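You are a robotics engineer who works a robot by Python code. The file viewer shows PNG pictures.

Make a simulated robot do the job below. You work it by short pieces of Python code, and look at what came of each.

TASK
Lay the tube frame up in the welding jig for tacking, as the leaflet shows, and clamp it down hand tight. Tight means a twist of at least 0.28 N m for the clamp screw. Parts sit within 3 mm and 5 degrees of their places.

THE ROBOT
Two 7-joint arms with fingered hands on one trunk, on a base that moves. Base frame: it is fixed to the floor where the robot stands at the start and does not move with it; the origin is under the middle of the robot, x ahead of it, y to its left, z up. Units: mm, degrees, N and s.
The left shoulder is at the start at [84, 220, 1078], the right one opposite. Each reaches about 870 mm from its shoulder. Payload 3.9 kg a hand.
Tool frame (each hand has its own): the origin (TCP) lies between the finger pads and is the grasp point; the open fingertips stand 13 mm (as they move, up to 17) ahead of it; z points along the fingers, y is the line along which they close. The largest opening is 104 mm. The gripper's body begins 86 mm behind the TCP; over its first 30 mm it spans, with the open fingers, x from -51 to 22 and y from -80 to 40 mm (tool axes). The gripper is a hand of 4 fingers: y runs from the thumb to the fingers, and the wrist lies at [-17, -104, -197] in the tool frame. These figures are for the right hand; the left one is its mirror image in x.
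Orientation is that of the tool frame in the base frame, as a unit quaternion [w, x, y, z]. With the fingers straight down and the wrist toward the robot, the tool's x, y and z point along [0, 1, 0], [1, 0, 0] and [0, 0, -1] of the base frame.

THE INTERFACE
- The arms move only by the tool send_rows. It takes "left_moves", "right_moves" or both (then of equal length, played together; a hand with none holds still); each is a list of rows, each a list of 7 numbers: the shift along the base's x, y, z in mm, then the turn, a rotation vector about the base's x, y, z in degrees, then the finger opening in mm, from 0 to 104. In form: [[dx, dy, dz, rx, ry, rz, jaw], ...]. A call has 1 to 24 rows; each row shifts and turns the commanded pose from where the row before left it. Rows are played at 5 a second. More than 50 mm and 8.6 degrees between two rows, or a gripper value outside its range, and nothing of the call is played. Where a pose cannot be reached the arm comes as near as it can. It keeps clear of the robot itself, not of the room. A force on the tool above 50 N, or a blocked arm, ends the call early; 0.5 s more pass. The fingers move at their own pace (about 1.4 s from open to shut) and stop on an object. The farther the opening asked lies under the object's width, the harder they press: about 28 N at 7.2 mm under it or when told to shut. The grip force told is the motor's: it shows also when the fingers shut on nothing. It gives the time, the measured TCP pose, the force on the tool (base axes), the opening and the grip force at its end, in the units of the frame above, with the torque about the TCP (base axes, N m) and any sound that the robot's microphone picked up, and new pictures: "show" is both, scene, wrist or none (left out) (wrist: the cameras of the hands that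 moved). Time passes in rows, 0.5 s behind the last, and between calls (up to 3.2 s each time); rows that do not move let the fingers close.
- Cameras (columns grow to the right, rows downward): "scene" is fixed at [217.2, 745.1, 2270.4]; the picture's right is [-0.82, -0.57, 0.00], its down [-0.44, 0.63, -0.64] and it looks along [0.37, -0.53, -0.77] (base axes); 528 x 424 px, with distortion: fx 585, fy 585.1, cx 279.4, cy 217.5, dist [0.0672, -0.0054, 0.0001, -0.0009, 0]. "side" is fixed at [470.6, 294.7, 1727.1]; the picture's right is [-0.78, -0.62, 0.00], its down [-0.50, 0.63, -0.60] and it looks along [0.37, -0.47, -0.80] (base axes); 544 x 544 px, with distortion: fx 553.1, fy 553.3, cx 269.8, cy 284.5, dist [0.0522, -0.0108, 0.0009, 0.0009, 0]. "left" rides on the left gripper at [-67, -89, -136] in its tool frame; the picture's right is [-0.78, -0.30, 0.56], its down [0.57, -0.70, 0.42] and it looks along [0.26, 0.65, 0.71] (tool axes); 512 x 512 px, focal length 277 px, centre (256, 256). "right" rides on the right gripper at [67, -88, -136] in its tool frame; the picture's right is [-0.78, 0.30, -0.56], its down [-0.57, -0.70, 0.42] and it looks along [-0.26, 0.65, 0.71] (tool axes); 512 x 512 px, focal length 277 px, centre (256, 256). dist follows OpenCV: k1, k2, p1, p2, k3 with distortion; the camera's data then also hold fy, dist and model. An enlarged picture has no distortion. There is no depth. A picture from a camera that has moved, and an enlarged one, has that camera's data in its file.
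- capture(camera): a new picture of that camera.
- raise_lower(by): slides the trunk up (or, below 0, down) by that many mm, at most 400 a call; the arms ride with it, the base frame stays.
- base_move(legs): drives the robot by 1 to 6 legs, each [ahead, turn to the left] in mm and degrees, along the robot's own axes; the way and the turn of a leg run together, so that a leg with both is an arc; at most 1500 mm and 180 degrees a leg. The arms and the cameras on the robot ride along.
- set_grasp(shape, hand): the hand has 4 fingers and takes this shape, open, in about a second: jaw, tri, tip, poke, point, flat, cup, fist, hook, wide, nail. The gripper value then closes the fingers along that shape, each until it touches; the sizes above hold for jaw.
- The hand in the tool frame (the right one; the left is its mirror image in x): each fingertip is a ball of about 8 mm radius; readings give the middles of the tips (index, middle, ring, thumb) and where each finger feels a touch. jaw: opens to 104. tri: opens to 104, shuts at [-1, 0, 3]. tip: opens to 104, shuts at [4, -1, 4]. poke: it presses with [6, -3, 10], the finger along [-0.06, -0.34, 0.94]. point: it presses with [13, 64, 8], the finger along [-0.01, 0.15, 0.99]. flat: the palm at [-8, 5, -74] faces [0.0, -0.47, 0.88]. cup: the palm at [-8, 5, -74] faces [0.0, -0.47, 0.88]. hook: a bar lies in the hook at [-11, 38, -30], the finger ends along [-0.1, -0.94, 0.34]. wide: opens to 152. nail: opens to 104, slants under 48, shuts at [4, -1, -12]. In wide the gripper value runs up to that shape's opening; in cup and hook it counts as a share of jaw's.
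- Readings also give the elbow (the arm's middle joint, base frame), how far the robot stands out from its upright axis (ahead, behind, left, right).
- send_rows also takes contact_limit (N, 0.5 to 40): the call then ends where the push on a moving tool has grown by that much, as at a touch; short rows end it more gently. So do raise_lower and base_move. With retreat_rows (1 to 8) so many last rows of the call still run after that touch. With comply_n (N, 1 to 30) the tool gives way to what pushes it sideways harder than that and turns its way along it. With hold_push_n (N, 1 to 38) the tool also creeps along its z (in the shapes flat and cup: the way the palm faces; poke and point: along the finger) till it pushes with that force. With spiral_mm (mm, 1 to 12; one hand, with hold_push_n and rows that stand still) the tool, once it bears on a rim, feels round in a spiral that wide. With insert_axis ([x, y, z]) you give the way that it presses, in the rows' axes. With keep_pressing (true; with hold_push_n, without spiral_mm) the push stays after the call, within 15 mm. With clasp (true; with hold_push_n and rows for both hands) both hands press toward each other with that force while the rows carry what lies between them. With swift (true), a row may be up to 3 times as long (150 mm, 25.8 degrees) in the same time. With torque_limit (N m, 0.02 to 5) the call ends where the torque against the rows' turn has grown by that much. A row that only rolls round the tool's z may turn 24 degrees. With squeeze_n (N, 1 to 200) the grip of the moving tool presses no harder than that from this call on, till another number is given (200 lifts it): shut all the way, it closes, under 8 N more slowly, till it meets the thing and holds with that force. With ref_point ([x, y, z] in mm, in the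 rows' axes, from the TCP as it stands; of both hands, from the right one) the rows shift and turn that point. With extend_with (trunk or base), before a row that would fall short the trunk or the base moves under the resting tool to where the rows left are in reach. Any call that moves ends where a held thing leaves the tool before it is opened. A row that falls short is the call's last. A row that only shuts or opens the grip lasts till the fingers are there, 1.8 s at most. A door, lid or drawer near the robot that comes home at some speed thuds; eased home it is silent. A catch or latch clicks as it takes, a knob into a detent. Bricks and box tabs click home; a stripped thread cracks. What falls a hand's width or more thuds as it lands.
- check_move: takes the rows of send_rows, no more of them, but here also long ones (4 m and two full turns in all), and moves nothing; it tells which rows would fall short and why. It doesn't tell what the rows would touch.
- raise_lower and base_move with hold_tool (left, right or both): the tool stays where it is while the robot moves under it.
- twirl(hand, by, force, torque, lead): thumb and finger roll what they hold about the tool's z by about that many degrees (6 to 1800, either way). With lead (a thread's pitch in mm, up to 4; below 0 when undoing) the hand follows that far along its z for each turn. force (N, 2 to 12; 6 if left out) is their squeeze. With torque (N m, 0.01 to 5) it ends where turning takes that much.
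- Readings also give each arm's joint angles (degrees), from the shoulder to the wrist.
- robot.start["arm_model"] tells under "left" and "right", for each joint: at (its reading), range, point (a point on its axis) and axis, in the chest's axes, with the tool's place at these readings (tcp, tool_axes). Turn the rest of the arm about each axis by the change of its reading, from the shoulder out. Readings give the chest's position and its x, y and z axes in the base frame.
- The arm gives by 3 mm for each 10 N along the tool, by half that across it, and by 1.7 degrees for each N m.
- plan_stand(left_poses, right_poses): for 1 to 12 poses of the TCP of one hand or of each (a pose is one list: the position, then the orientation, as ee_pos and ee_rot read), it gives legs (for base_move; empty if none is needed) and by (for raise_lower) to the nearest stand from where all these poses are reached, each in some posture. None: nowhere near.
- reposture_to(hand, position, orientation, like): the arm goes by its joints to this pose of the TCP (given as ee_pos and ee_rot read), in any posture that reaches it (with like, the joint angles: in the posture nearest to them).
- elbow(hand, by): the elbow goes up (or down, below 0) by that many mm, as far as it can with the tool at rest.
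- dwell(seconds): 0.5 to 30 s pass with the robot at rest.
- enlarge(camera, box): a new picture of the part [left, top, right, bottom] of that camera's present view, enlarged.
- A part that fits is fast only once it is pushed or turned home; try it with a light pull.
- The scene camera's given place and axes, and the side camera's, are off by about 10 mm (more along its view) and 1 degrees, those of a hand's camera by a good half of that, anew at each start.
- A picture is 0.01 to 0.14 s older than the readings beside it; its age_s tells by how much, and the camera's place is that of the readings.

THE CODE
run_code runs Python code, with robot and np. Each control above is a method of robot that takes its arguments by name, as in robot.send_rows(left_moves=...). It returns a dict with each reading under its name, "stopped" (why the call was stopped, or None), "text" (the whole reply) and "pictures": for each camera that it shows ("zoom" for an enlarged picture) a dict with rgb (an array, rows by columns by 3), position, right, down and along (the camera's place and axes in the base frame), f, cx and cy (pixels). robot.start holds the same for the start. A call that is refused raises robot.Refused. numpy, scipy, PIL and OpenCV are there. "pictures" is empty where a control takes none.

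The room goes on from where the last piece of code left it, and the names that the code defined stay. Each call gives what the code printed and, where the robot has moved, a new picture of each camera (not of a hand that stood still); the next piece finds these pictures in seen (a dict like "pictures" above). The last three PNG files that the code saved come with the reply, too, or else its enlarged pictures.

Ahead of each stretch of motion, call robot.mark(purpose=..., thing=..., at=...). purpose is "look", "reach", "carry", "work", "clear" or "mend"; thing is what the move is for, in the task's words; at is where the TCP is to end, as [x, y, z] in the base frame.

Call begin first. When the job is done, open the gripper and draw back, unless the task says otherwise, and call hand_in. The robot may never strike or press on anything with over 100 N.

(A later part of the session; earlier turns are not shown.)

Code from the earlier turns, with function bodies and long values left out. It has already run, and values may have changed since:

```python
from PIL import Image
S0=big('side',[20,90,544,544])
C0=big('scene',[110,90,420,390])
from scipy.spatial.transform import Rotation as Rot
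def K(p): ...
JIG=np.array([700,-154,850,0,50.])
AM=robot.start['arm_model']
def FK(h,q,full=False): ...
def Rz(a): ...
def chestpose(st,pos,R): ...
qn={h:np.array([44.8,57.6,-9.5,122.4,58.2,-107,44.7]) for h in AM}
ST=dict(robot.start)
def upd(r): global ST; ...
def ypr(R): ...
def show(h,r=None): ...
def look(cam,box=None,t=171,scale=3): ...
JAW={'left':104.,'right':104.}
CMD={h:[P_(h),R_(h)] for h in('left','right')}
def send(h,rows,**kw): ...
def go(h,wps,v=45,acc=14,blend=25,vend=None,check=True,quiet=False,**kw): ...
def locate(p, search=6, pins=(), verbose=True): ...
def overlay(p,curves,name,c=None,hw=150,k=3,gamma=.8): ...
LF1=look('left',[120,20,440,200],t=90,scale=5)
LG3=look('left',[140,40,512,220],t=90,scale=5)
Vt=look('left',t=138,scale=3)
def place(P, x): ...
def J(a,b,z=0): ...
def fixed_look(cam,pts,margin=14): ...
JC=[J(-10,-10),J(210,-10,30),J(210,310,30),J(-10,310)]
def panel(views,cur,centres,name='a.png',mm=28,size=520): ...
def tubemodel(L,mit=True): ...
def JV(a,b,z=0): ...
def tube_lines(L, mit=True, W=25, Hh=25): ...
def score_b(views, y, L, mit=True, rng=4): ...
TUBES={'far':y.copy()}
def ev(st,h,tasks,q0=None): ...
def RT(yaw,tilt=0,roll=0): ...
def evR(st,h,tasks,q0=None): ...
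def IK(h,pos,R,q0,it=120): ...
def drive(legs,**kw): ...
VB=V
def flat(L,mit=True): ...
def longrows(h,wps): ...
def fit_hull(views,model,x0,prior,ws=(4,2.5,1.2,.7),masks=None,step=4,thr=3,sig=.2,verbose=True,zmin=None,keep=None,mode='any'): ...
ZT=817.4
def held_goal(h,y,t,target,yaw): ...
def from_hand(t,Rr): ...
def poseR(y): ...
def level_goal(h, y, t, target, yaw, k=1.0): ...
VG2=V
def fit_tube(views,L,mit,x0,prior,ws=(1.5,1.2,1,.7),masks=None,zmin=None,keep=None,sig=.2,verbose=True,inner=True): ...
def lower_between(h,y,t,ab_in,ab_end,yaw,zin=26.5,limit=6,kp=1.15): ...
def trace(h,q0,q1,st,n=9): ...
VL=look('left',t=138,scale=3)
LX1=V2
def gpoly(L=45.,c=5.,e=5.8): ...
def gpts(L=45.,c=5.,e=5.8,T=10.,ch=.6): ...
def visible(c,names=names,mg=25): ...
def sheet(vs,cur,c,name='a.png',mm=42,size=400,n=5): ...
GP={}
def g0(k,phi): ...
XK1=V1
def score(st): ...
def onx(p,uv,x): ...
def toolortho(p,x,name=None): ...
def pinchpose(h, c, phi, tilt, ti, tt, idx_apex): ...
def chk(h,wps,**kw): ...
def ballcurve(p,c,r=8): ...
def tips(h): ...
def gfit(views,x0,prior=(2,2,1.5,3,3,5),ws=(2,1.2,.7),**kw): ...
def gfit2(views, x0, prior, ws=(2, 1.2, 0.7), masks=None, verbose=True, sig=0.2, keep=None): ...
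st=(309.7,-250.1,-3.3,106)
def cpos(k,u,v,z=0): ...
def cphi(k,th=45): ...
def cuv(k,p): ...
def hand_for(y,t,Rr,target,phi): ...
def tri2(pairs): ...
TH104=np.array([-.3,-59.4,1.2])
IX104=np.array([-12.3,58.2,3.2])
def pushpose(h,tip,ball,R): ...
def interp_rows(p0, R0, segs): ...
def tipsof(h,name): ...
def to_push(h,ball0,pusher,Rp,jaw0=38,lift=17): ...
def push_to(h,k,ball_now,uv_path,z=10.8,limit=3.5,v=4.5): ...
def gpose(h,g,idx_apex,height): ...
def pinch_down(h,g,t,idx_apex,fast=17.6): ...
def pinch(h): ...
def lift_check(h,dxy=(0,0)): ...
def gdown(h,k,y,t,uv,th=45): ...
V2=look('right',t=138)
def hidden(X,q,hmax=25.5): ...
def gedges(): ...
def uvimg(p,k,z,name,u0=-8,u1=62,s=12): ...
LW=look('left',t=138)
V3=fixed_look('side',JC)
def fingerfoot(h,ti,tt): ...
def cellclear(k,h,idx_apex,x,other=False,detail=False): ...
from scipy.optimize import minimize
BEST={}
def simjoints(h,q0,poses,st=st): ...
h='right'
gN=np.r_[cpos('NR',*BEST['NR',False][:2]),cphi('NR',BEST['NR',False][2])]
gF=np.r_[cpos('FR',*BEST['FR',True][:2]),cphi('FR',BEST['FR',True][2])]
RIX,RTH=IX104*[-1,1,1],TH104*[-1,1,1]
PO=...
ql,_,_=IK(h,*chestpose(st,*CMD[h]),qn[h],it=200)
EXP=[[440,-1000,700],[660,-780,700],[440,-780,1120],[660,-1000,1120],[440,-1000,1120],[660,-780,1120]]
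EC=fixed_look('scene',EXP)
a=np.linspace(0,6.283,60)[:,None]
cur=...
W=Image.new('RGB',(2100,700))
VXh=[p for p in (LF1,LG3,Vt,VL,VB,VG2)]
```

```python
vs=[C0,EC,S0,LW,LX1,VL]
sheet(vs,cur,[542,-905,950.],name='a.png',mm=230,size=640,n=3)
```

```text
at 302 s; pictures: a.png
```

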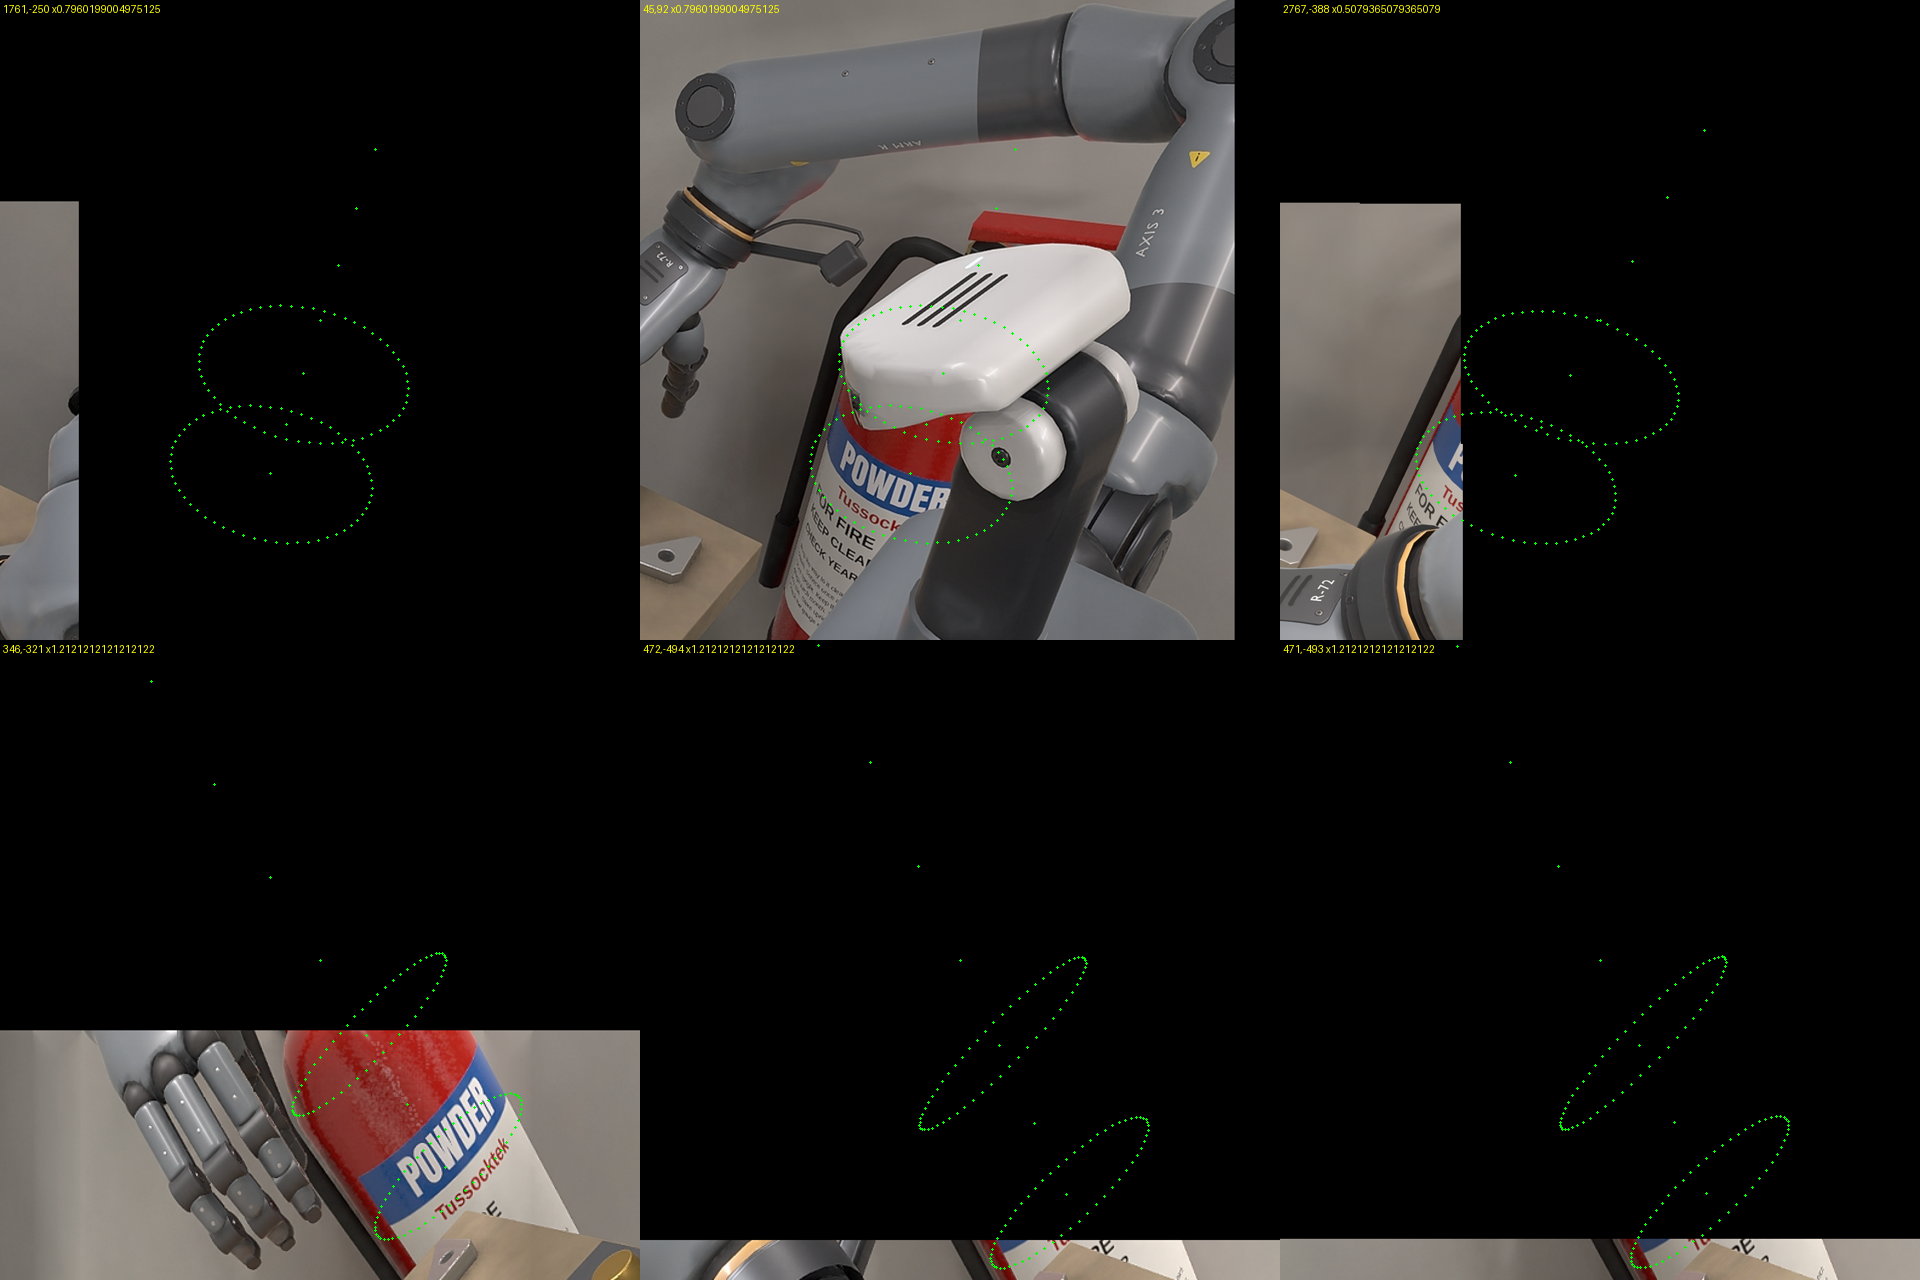

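```python
h='right'
g=GP['g3'].copy()
e,Rg=gpose(h,g,False,32);print(e,ypr(Rg))
robot.mark(purpose='reach',thing='gusset 3',at=[float(v) for v in (e-[0,0,17]).round()])
r=upd(robot.set_grasp(shape='tip',hand='right'));JAW[h]=104;show(h,r)
t,Rr=locate(V2,verbose=False);CMD[h]=[t.copy(),Rr.copy()]
rows=interp_rows(t,Rr,[(e+[0,0,30],Rg,39,[.6,1,1.2,1.2,1]),(e,Rg,39,[1.2,1,.7,.3])])
r=send(h,rows);show(h,r)
V1=look('right',t=138);t,Rr=locate(V1)
gg=gfit3([V1],np.r_[g,0,0],[2,2,.4,3,.1,.1],ws=(2,1.5,1,.7));print(g)
tw=tips(h)@Rr.T+t;print('tips in gusset frame',((tw-gg[:3])@Rz(gg[3]))[[0,3]].round(1))
overlay(V1,[place(gedges(),gg),ballcurve(V1,tw[0]),ballcurve(V1,tw[3])],'a.png',c=g[:3]+[0,0,15],hw=300,k=1.7,gamma=.6)
```

```text
[ 738.87860903 -702.98759045  849.4       ] [52.6017105 -0.9        0.       ]
t=302.9 right pos [ 701.8 -695.7  926.9] ypr [63.87  0.    0.  ] F [-0.6, -0.6, 0.0] T [-0.02, -0.02, -0.01] gap 96.3 grip 0.0 stop None
    right_fingertips: [[11.9, 58.5, 2.8], [-11.0, -3.2, -41.0], [-30.0, -6.5, -50.2], [0.4, -59.1, 1.4]]
    right_joint angles: [-0.6, 120.1, -22.6, 108.3, 158.2, -50.5, -86.7]
t=306.1 right pos [ 736.1 -701.3  852.3] ypr [52.55 -0.65  0.22] F [0.4, -0.4, 0.0] T [-0.01, -0.02, 0.0] gap 37.7 grip 0.1 stop None
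    right_fingertips: [[9.6, 26.1, 4.0], [-11.2, -4.3, -45.8], [-29.8, -6.4, -54.0], [-0.3, -27.3, 2.7]]
    right_joint angles: [-1.1, 100.5, -21.6, 105.5, 132.8, -43.0, -66.7]
    right joints allow a turn about the tool's z of: [30.0, -150.0]
located: n 4 rms px 0.13 own [ 0.02  0.07 -0.1  -0.57  1.87 -0.55] sd [0.53 0.48 0.34] tcp [ 738.07 -702.2   849.86] ypr [52.54 -0.83 -0.05] tcp-cmd [-0.81  0.79  0.46]
gusset [ 734.45 -702.37  817.59 -116.34    0.      0.01] J [ 67.89 548.78 -31.8 ] phi-jig -113.0 sd [0.25 0.15 0.37 0.29 0.1  0.1 ] inl [(119, 125)]
[ 734.7560338  -701.46476509  817.4        -117.38359824]
tips in gusset frame [[-29.3  -1.2  28.6]
 [ 25.   -1.8  29.2]]
at 306 s; pictures: scene, right, side, a.png
```

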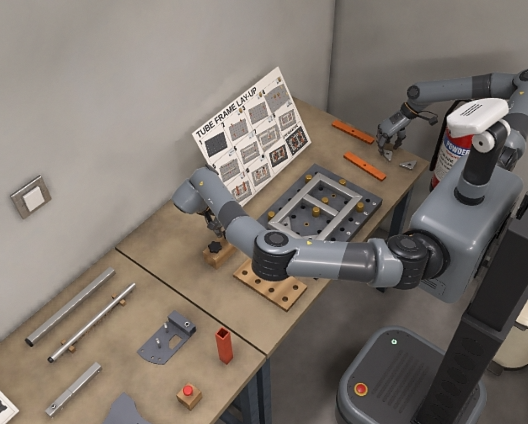

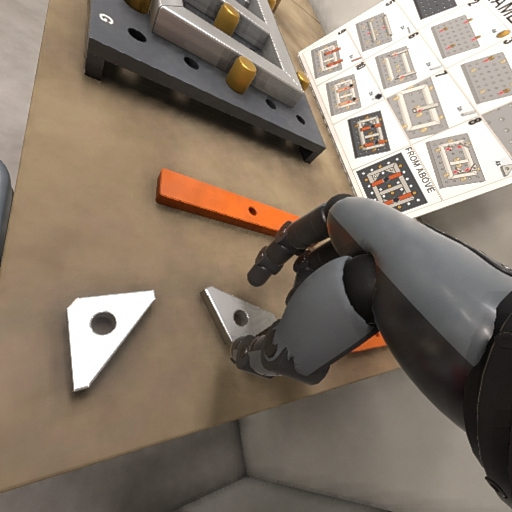

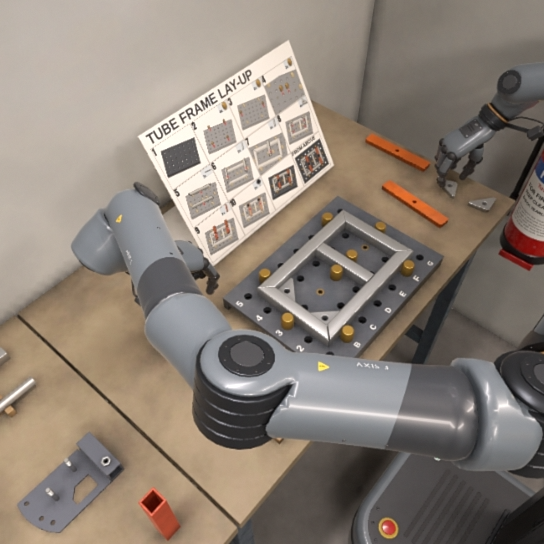

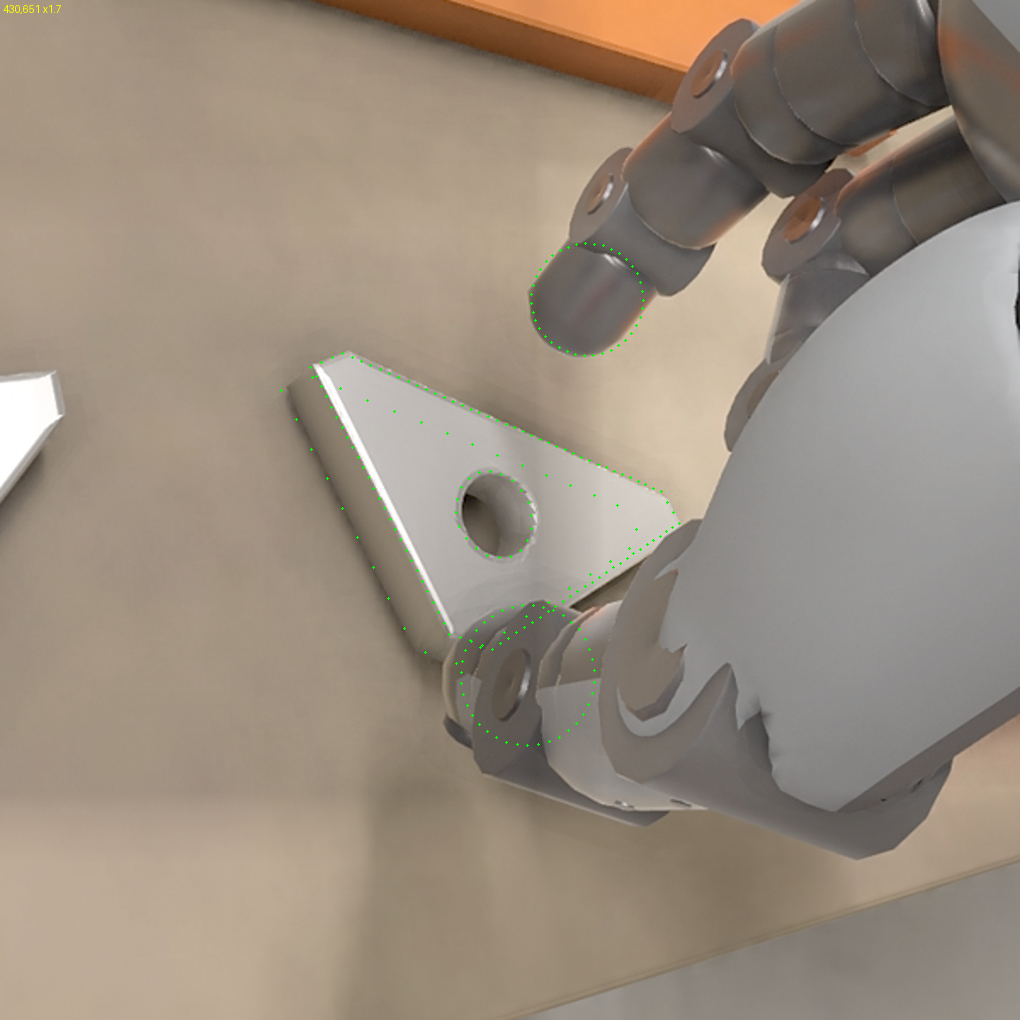

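```python
RG3=V1
GP['g4']=gfit3([RG3,V2],np.r_[GP['g4'][:4],0,0],[2,2,.2,3,.1,.1],ws=(2,1.5,1,.7))[:4];GP['g4'][2]=ZT
gg[2]=ZT;CMD[h][1]=Rr.copy()
r=pinch_down(h,gg[:4],t,False)
assert r['stopped']
r=pinch(h)
V1=look('right',t=138);t,Rr=locate(V1)
gg=gfit3([V1],np.r_[gg[:2],ZT,gg[3],0,0],[2,2,.4,3,.1,.1],ws=(2,1.5,1,.7))
tw=tips(h)@Rr.T+t;print('tips in gusset frame',((tw-gg[:3])@Rz(gg[3]))[[0,3]].round(1),'tcp',t[2]-gg[2])
overlay(V1,[place(gedges(),gg),ballcurve(V1,tw[0]),ballcurve(V1,tw[3])],'a.png',c=g[:3]+[0,0,15],hw=300,k=1.7,gamma=.6)
```

```text
gusset [ 646.11 -692.49  817.36  138.66    0.02   -0.01] J [-20.87 543.99 -32.03] phi-jig 141.9 sd [0.06 0.07 0.18 0.14 0.1  0.1 ] inl [(154, 174), (164, 183)]
t=309.5 right pos [ 736.9 -704.3  834. ] ypr [53.64 -0.69  0.11] F [1.6, -0.7, 0.2] T [-0.01, 0.02, -0.02] gap 38.4 grip 0.1 stop stopped in row 7 (right hand): the force on the tool changed by as much as was asked; the commanded pose now lies on the row's line, as far along as the tool got
    right_fingertips: [[9.6, 26.1, 4.0], [-11.2, -4.3, -45.8], [-29.8, -6.4, -54.0], [-0.3, -27.3, 2.7]]
    right_touch: [-, -, -, [3.7, -31.7, 13.2]]
    right_joint angles: [0.4, 96.4, -23.2, 103.5, 129.2, -44.4, -67.2]
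    right joints allow a turn about the tool's z of: [20.0, -150.0]
    stopped in row 7 (right hand): the force on the tool changed by as much as was asked; the commanded pose now lies on the row's line, as far along as the tool got
t=310.8 right pos [ 736.7 -704.4  833.8] ypr [53.64 -0.69  0.11] F [-0.4, -0.1, -0.4] T [0.01, -0.01, 0.02] gap 28.6 grip 6.5 stop None
    right_mean force: [-0.05, -0.13, 0.92]
    right_fingertips: [[9.1, 20.4, 4.0], [-11.0, -2.9, -50.9], [-30.3, -7.0, -59.8], [-0.7, -23.8, 3.5]]
    right_touch: [[8.2, 15.3, 3.8], -, -, [0.9, -18.0, 2.8]]
    right_joint angles: [0.3, 96.4, -23.2, 103.5, 129.2, -44.4, -67.2]
    right joints allow a turn about the tool's z of: [20.0, -150.0]
contact below tip centre [np.float64(-0.2), np.float64(-0.7)]
located: n 4 rms px 0.08 own [-0.01  0.05 -0.04 -0.27  1.95 -0.53] sd [0.48 0.46 0.32] tcp [ 739.37 -704.89  831.48] ypr [53.62 -0.84  0.04] tcp-cmd [ 2.47 -0.59 -2.52]
gusset [ 734.83 -703.05  817.68 -113.98    0.01    0.02] J [ 68.31 549.44 -31.71] phi-jig -110.7 sd [0.27 0.17 0.37 0.44 0.1  0.1 ] inl [(92, 103)]
tips in gusset frame [[-22.1   0.4  10.1]
 [ 23.2   0.5  10. ]] tcp 13.802111309495444
at 311 s; pictures: scene, right, side, a.png
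```

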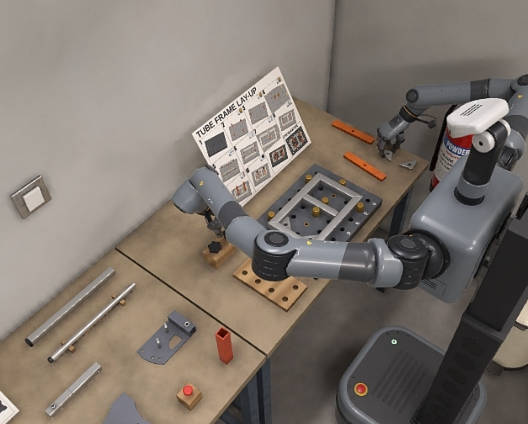

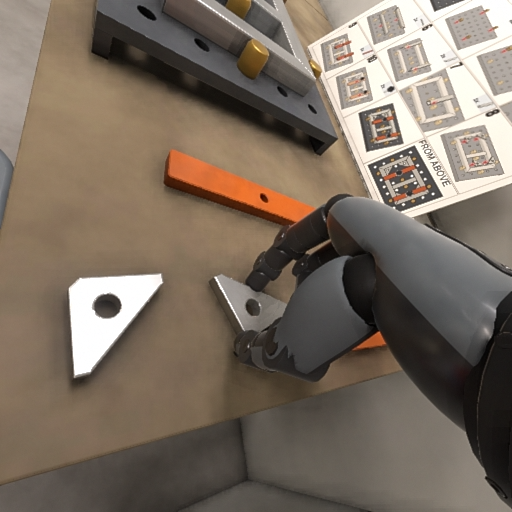

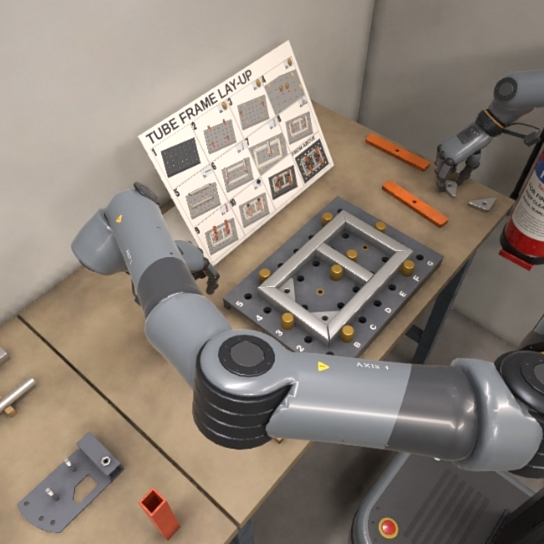

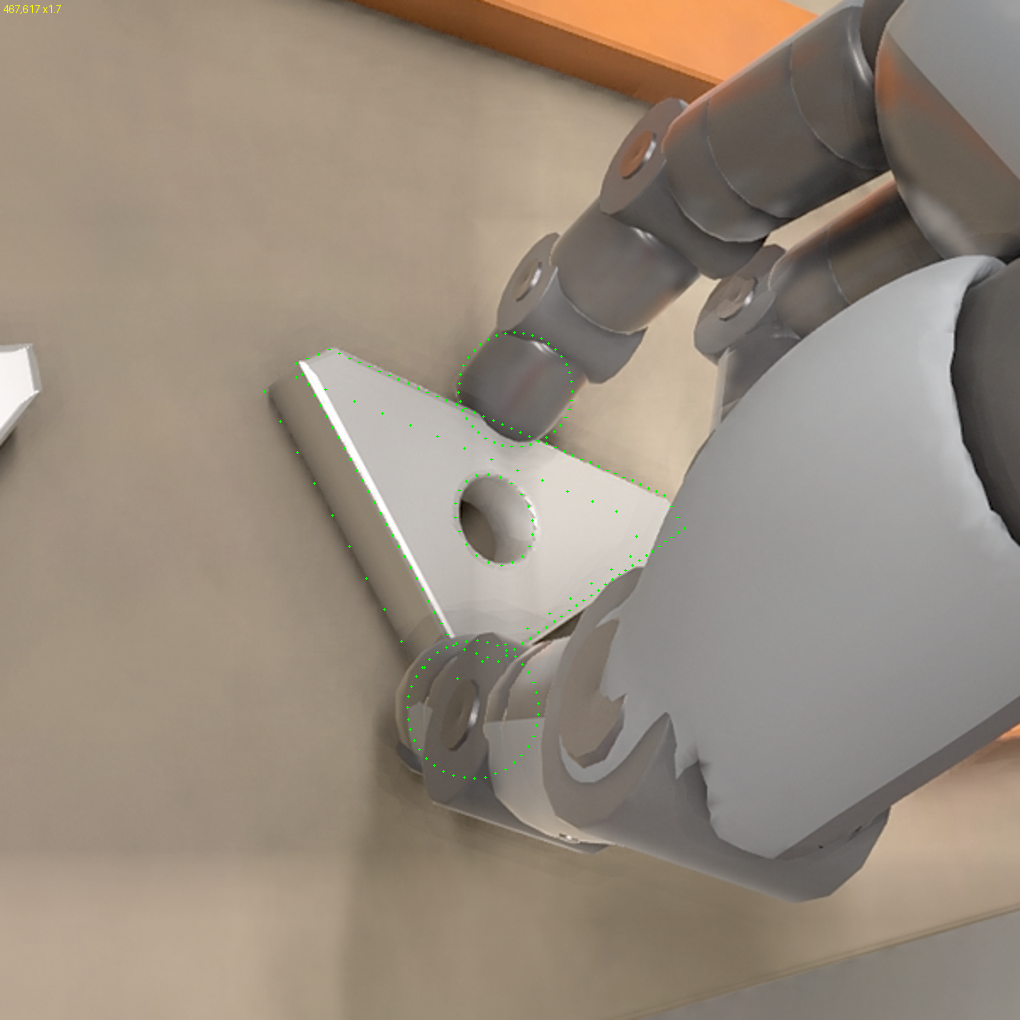

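```python
y=gg.copy();tube_t=Rr.T@(y[:3]-t);tube_R=Rr.T@poseR(y);CMD[h]=[t.copy(),Rr.copy()]
def cellclear2(k,h,x,other=False,detail=False,ti=25,tt=-27.6):
    u,v,th=x;g=np.r_[cpos(k,u,v),cphi(k,th)]
    e,R=hand_for(y,t,Rr,g[:3],g[3]);tp=tips(h)
    F=np.r_[fingerfoot(h,ti,tt),fingerfoot(h,tp[0,1],tp[3,1])];Wf=e+np.c_[F,np.zeros(len(F))]@R.T
    Wg=place(gedges()[:-20],g);out=[]
    for Wp in (Wf,Wg):
        d=(Wp-np.array(JIG[:3]))@Rz(JIG[3]);a,b=d[:,0],-d[:,1]
        out+=[(a-36.8).min(),(162.8-a).min(),(262.3-b).min(),(b-187.8).min(),(np.hypot(a-100,b-200)-12).min()]
        if other: out.append((((a-36.8) if k=='FR' else (162.8-a))+(262.3-b)-52).min()/2**.5)
    return np.array(out) if detail else min(out)
def bestspot(k,h,other,**kw):
    best=None
    for th0 in (18,25,30):
        s=minimize(lambda x:-cellclear2(k,h,x,other,**kw),[44,28,th0],method='Nelder-Mead',options=dict(xatol=.05,fatol=.02,initial_simplex=np.array([[44,28,th0],[47,28,th0],[44,31,th0],[44,28,th0+4]],float)))
        if best is None or s.fun<best.fun: best=s
    print(k,best.x.round(1),'clear',cellclear2(k,h,best.x,other,True,**kw).round(1));return best.x
bx=bestspot('NR',h,False)
e,Rg=hand_for(y,t,Rr,cpos('NR',bx[0],bx[1],31),cphi('NR',bx[2]));print(e,ypr(Rg))
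robot.mark(purpose='carry',thing='gusset 3',at=[float(v) for v in (e-[0,0,31]).round()])
if lift_check(h,(1,2)):
    c=CMD[h][0].copy();R0_=CMD[h][1].copy()
    wps=[(c+[6,25,36],R0_),(np.array([775,-560,912.]),RT(32,.9)),(e+[6,-30,14],Rg),(e,Rg)]
    r=go(h,wps,v=34,acc=9,blend=15)
    V1=look('right',t=138);t,Rr=locate(V1)
    y0=from_hand(t,Rr)
    V2=look('left',t=138);locate(V2)
    V3=fixed_look('side',JC)
    y=gfit3([V1,V2,V3],y0,[1,1,1,2,3,5],ws=(1.5,1,.7));print(cuv('NR',y),y[3]-cphi('NR',bx[2]))
    panel([V1,V2,V3],[place(gedges(),y)],[y[:3]+[0,0,5]],mm=70,size=640)
```

```text
NR [44.8 28.3 26. ] clear [ 3.3 41.3  3.3 23.8  3.3 28.7 54.4  5.  12.1  3.3]
[ 768.24189473 -393.32769079  894.19305358] [10.34181964 -0.84123387  0.04141622]
t=311.8 right pos [ 737.1 -702.9  849.8] ypr [53.64 -0.69  0.11] F [0.7, -0.6, -0.8] T [0.01, 0.0, -0.01] gap 27.7 grip 5.7 stop None
    right_fingertips: [[9.1, 20.4, 4.0], [-11.1, -2.0, -57.1], [-29.6, -3.6, -63.8], [-0.7, -23.7, 2.7]]
    right_touch: [[8.1, 15.5, 4.1], -, -, [0.7, -16.8, 2.5]]
    right_joint angles: [-0.7, 99.3, -21.3, 104.8, 131.8, -44.4, -67.0]
    right joints allow a turn about the tool's z of: [20.0, -150.0]
holds True 44.2 44.099999999999994
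t=314.9 right pos [ 766.9 -391.3  895.7] ypr [10.55 -1.    0.23] F [-0.5, 0.2, -0.2] T [-0.04, 0.01, 0.0] gap 27.6 grip 5.9 stop None
    right_fingertips: [[9.1, 20.4, 4.0], [-11.1, -2.0, -57.1], [-29.5, -4.3, -65.3], [-0.7, -23.7, 2.7]]
    right_touch: [[8.1, 15.0, 3.5], -, -, [0.4, -18.0, 5.2]]
    right_joint angles: [23.0, 60.3, -48.9, 139.5, 22.5, -75.5, 61.2]
    right joints allow a turn about the tool's z of: [50.0, -240.0]
located: n 9 rms px 0.1 own [ 0.02  0.02 -0.12 -0.4  -0.73 -0.23] sd [0.21 0.23 0.1 ] tcp [ 768.97 -393.21  894.16] ypr [10.53 -1.14  0.2 ] tcp-cmd [ 0.73  0.12 -0.04]
located: n 18 rms px 0.09 own [-0.06 -0.01 -0.   -1.05  1.56 -0.55] sd [0.23 0.22 0.14] tcp [933.14 -54.43 943.79] ypr [-103.37    0.07   -0.18] tcp-cmd [-0.04 -0.09 -0.15]
gusset [ 767.22 -388.39  879.08 -159.76    1.83    1.15] J [ 82.59 233.44  29.69] phi-jig -156.5 sd [0.09 0.1  0.08 0.18 0.35 0.2 ] inl [(91, 96), (139, 172), (166, 181)]
[45.79415176 28.8561587  29.69037718] -2.500269653674337
at 315 s; pictures: scene, right, side, a.png
```

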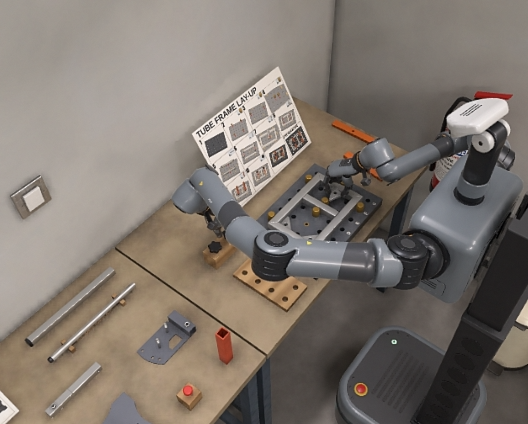

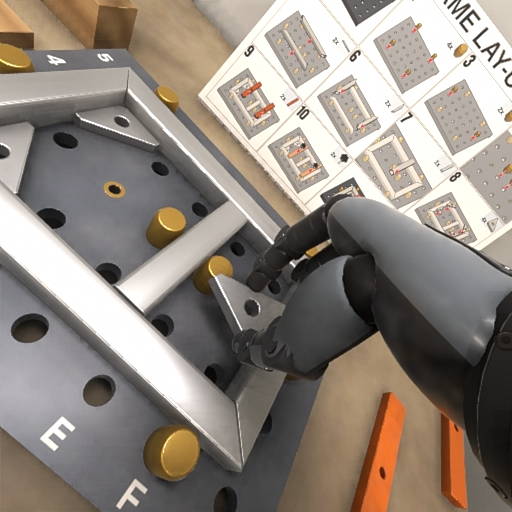

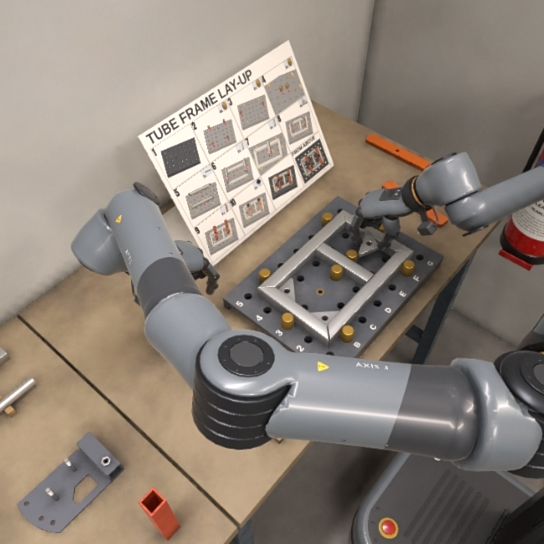

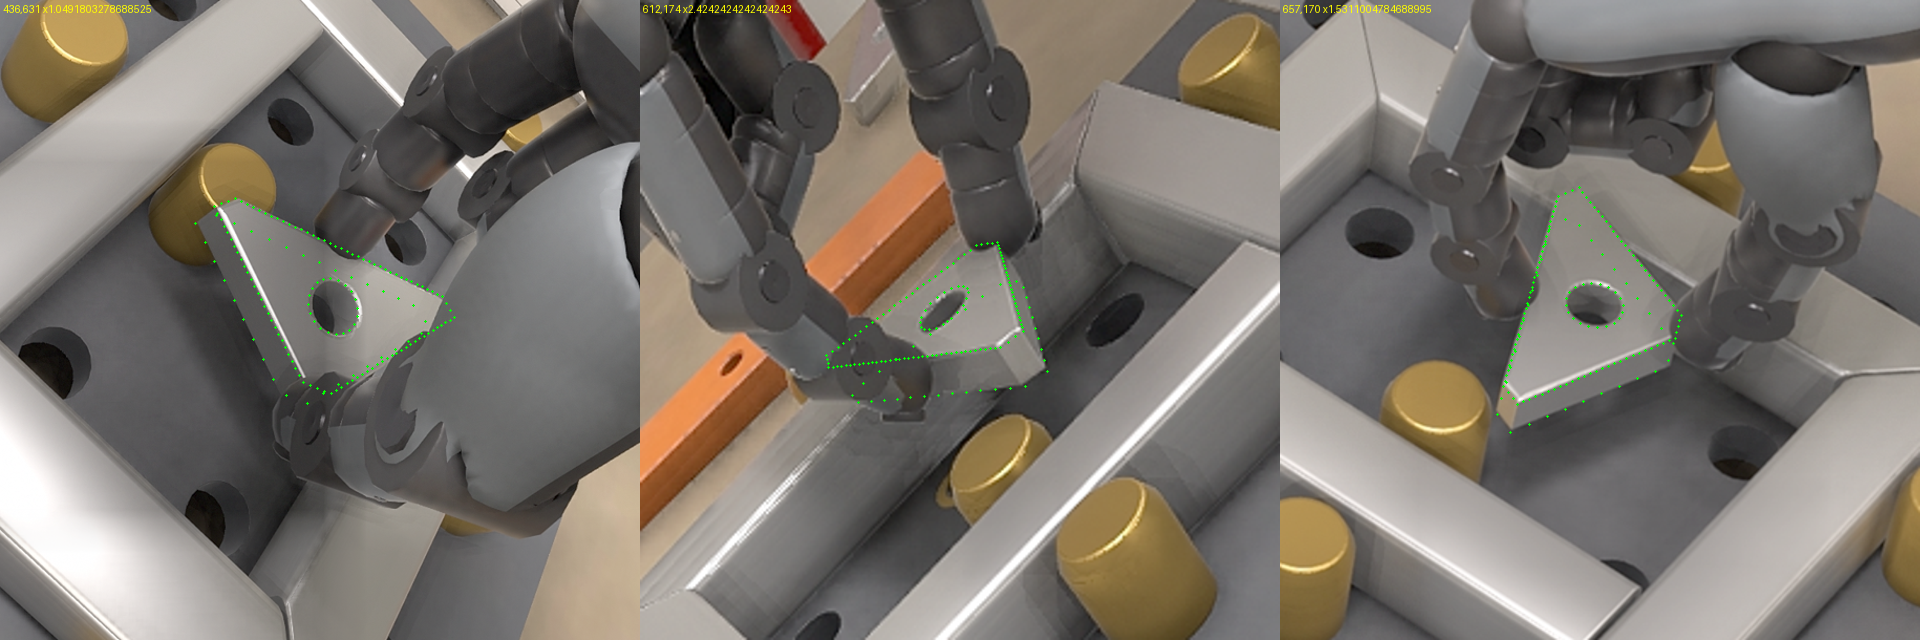

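```python
tube_t=Rr.T@(y[:3]-t);tube_R=Rr.T@poseR(y)
bx=bestspot('NR',h,False)
r=gdown(h,'NR',y,t,bx[:2],bx[2])
V1=look('right',t=138);t,Rr=locate(V1)
y1=from_hand(t,Rr);print(cuv('NR',y1),cuv('NR',t))
V2=look('left',t=138);locate(V2)
V3=fixed_look('side',JC)
y=gfit3([V1,V3],y1,[1,1,1,2,3,3],ws=(1.5,1,.7));print(cuv('NR',y),y[3]-cphi('NR',0))
panel([V1,V2,V3],[place(gedges(),y)],[y[:3]+[0,0,5]],mm=70,size=640)
```

```text
NR [44.5 28.7 24.3] clear [ 2.7 42.   2.7 23.3  2.8 28.2 55.3  4.6 11.6  2.7]
t=318.4 right pos [ 765.7 -390.8  866. ] ypr [11.03 -1.    0.23] F [0.1, 1.3, 0.2] T [-0.05, 0.02, -0.02] gap 27.8 grip 6.0 stop stopped in row 5 (right hand): the force on the tool changed by as much as was asked; the commanded pose now lies on the row's line, as far along as the tool got
    right_fingertips: [[9.1, 20.4, 4.0], [-11.1, -2.0, -57.1], [-29.5, -4.3, -65.3], [-0.7, -23.7, 2.7]]
    right_touch: [[8.0, 15.0, 4.4], -, -, [1.0, -18.4, 3.6]]
    right_joint angles: [20.6, 59.1, -51.6, 136.7, 18.1, -71.9, 60.9]
    right joints allow a turn about the tool's z of: [50.0, -240.0]
    stopped in row 5 (right hand): the force on the tool changed by as much as was asked; the commanded pose now lies on the row's line, as far along as the tool got
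located: n 6 rms px 0.07 own [ 0.06 -0.02 -0.09  0.5  -1.34 -0.68] sd [0.19 0.22 0.12] tcp [ 767.42 -392.62  864.76] ypr [11.07 -1.08  0.19] tcp-cmd [ 1.72 -1.82 -1.24]
[44.15217829 29.33345709  0.29060471] [46.23591661 24.65300961 15.36500901]
located: n 17 rms px 0.08 own [-0.06 -0.01 -0.   -1.05  1.51 -0.51] sd [0.24 0.25 0.14] tcp [932.91 -54.49 943.89] ypr [-103.37    0.06   -0.18] tcp-cmd [-0.27 -0.15 -0.04]
gusset [ 765.9  -388.28  850.17 -158.86    2.31    3.1 ] J [ 81.26 233.4    0.78] phi-jig -155.6 sd [0.18 0.17 0.23 0.25 0.71 0.38] inl [(92, 102), (152, 171)]
[44.46333239 28.89708205  0.78072928] -335.5676284216996
at 318 s; pictures: scene, right, side, a.png
```

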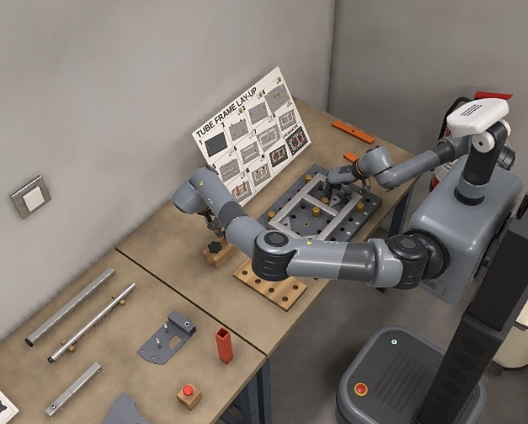

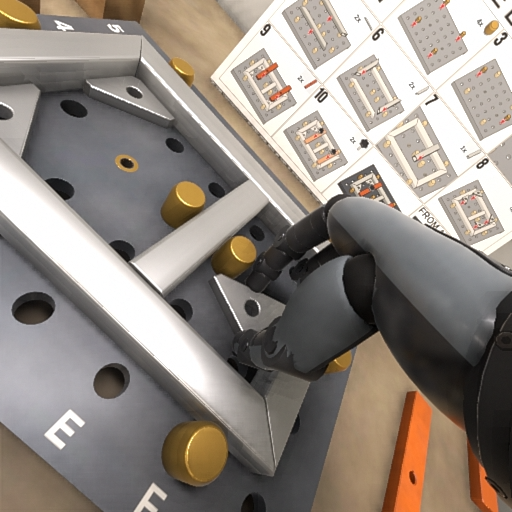

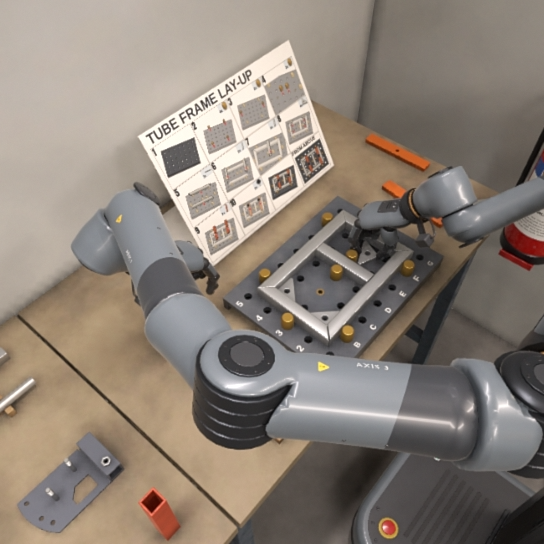

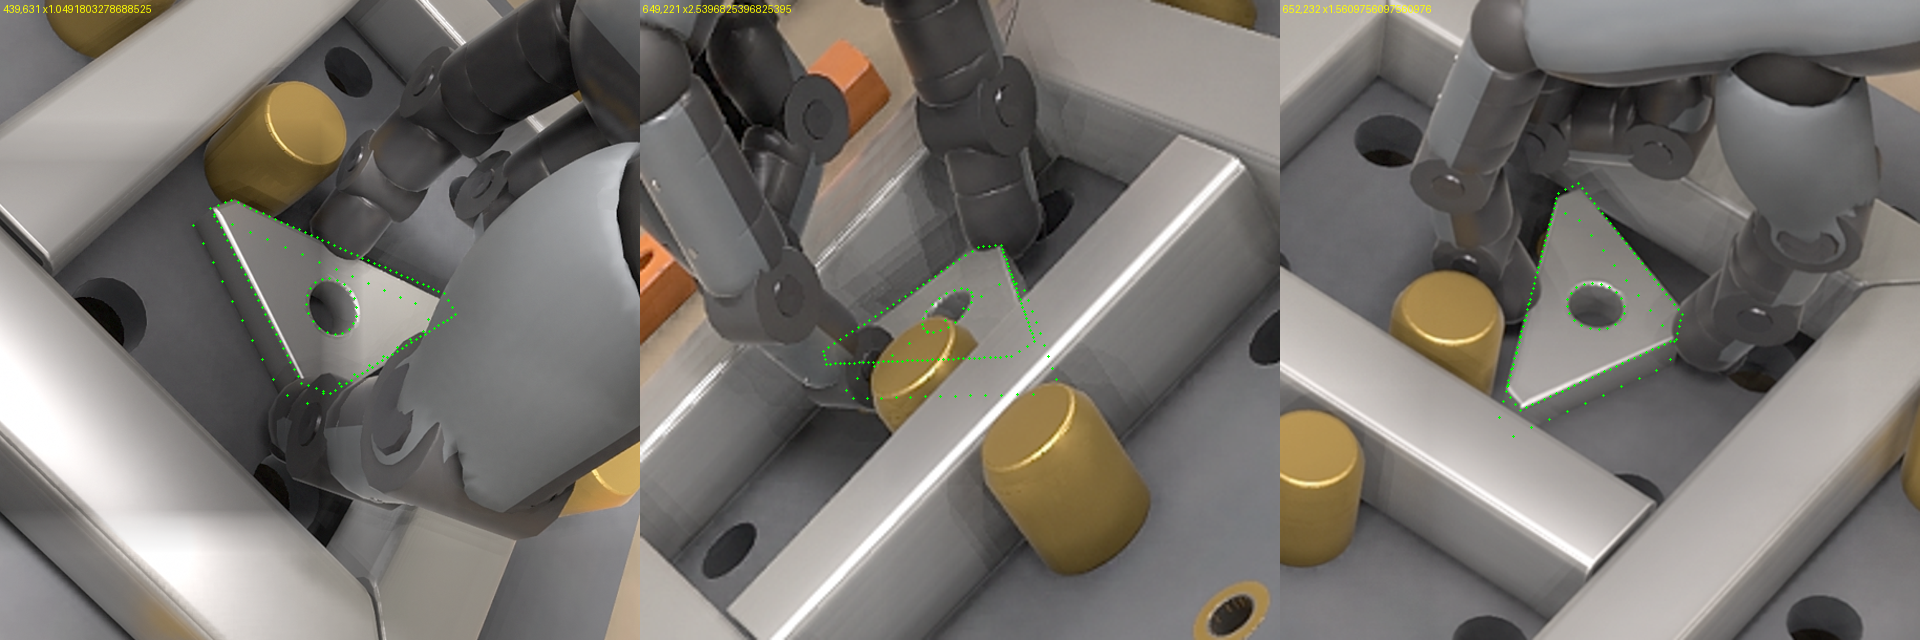

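```python
CMD[h]=[t.copy(),Rr.copy()]
r=send(h,[[0,0,0,0,0,0,37]]);show(h,r)
th=np.radians(24.4);gu=cuv('NR',y)[:2];dd=np.array([np.cos(th),np.sin(th)]);nn=np.array([-np.sin(th),np.cos(th)])
b0=gu+dd*28-nn*3.2;print(b0,np.linalg.norm(b0-[63.2,62.3])-12)
Rp=RT(8,-14)
robot.mark(purpose='work',thing='gusset 3',at=[float(v) for v in pushpose(h,RIX,cpos('NR',35.7,27.8,10.5),Rp).round()])
r=to_push(h,cpos('NR',*b0,11),'index',Rp,jaw0=37,lift=20)
V1=look('right',t=138);t,Rr=locate(V1)
V3=fixed_look('side',JC)
y=gfit3([V1,V3],np.r_[y[:2],JIG[2],y[3],0,0],[1,1,.1,2,.1,.1],ws=(1.5,1,.7),masks=[None,None])
tw=tips(h)@Rr.T+t;print('gusset',cuv('NR',y).round(1),(y[3]-cphi('NR',0))%360,'thumb',cuv('NR',tw[3]).round(1),'index',cuv('NR',tw[0]).round(1))
panel([V1,V3],[place(gedges(),y),ballcurve(V1,tw[0])],[y[:3]+[0,0,5]],mm=70,size=800)
```

```text
t=319.9 right pos [ 765.7 -390.9  865.7] ypr [11.03 -1.    0.23] F [-0.6, 0.3, -1.1] T [-0.01, 0.02, -0.03] gap 34.9 grip 0.0 stop None
    right_mean force: [-0.09, 0.08, 0.39]
    right_fingertips: [[9.6, 25.2, 4.9], [-10.9, -2.6, -46.9], [-30.3, -7.6, -55.1], [0.5, -27.4, 3.0]]
    right_joint angles: [20.5, 59.1, -51.6, 136.7, 18.0, -71.9, 60.9]
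    right joints allow a turn about the tool's z of: [50.0, -240.0]
[71.28440907 37.54981837] 14.03707281478681
t=322.9 right pos [ 737.2 -400.4  876.9] ypr [ 7.87 14.48  0.18] F [0.4, 0.9, 1.1] T [0.05, -0.01, -0.01] gap 103.9 grip 0.0 stop None
    right_fingertips: [[11.8, 58.0, 3.7], [-11.4, -3.3, -45.3], [-30.6, -6.4, -53.4], [-0.2, -59.5, 1.5]]
    right_joint angles: [26.5, 57.8, -47.4, 137.5, 38.7, -87.1, 60.3]
    right joints allow a turn about the tool's z of: [100.0, -240.0]
located: n 10 rms px 0.1 own [ 0.03  0.   -0.09 -0.98 -0.29 -0.46] sd [0.2  0.17 0.09] tcp [ 739.06 -401.24  876.64] ypr [ 7.9  14.3   0.03] tcp-cmd [-0.67 -0.13 -0.93]
gusset [ 765.83 -388.6   849.44 -159.28    0.01    0.06] J [ 81.21 233.73   0.05] phi-jig -156.0 sd [0.06 0.08 0.09 0.17 0.1  0.1 ] inl [(150, 176), (135, 171)]
gusset [44.4 28.6  0. ] 24.00862730301003 thumb [-38.5   3.   40.5] index [70.4 36.7  9.3]
at 323 s; pictures: scene, right, side, a.png
```

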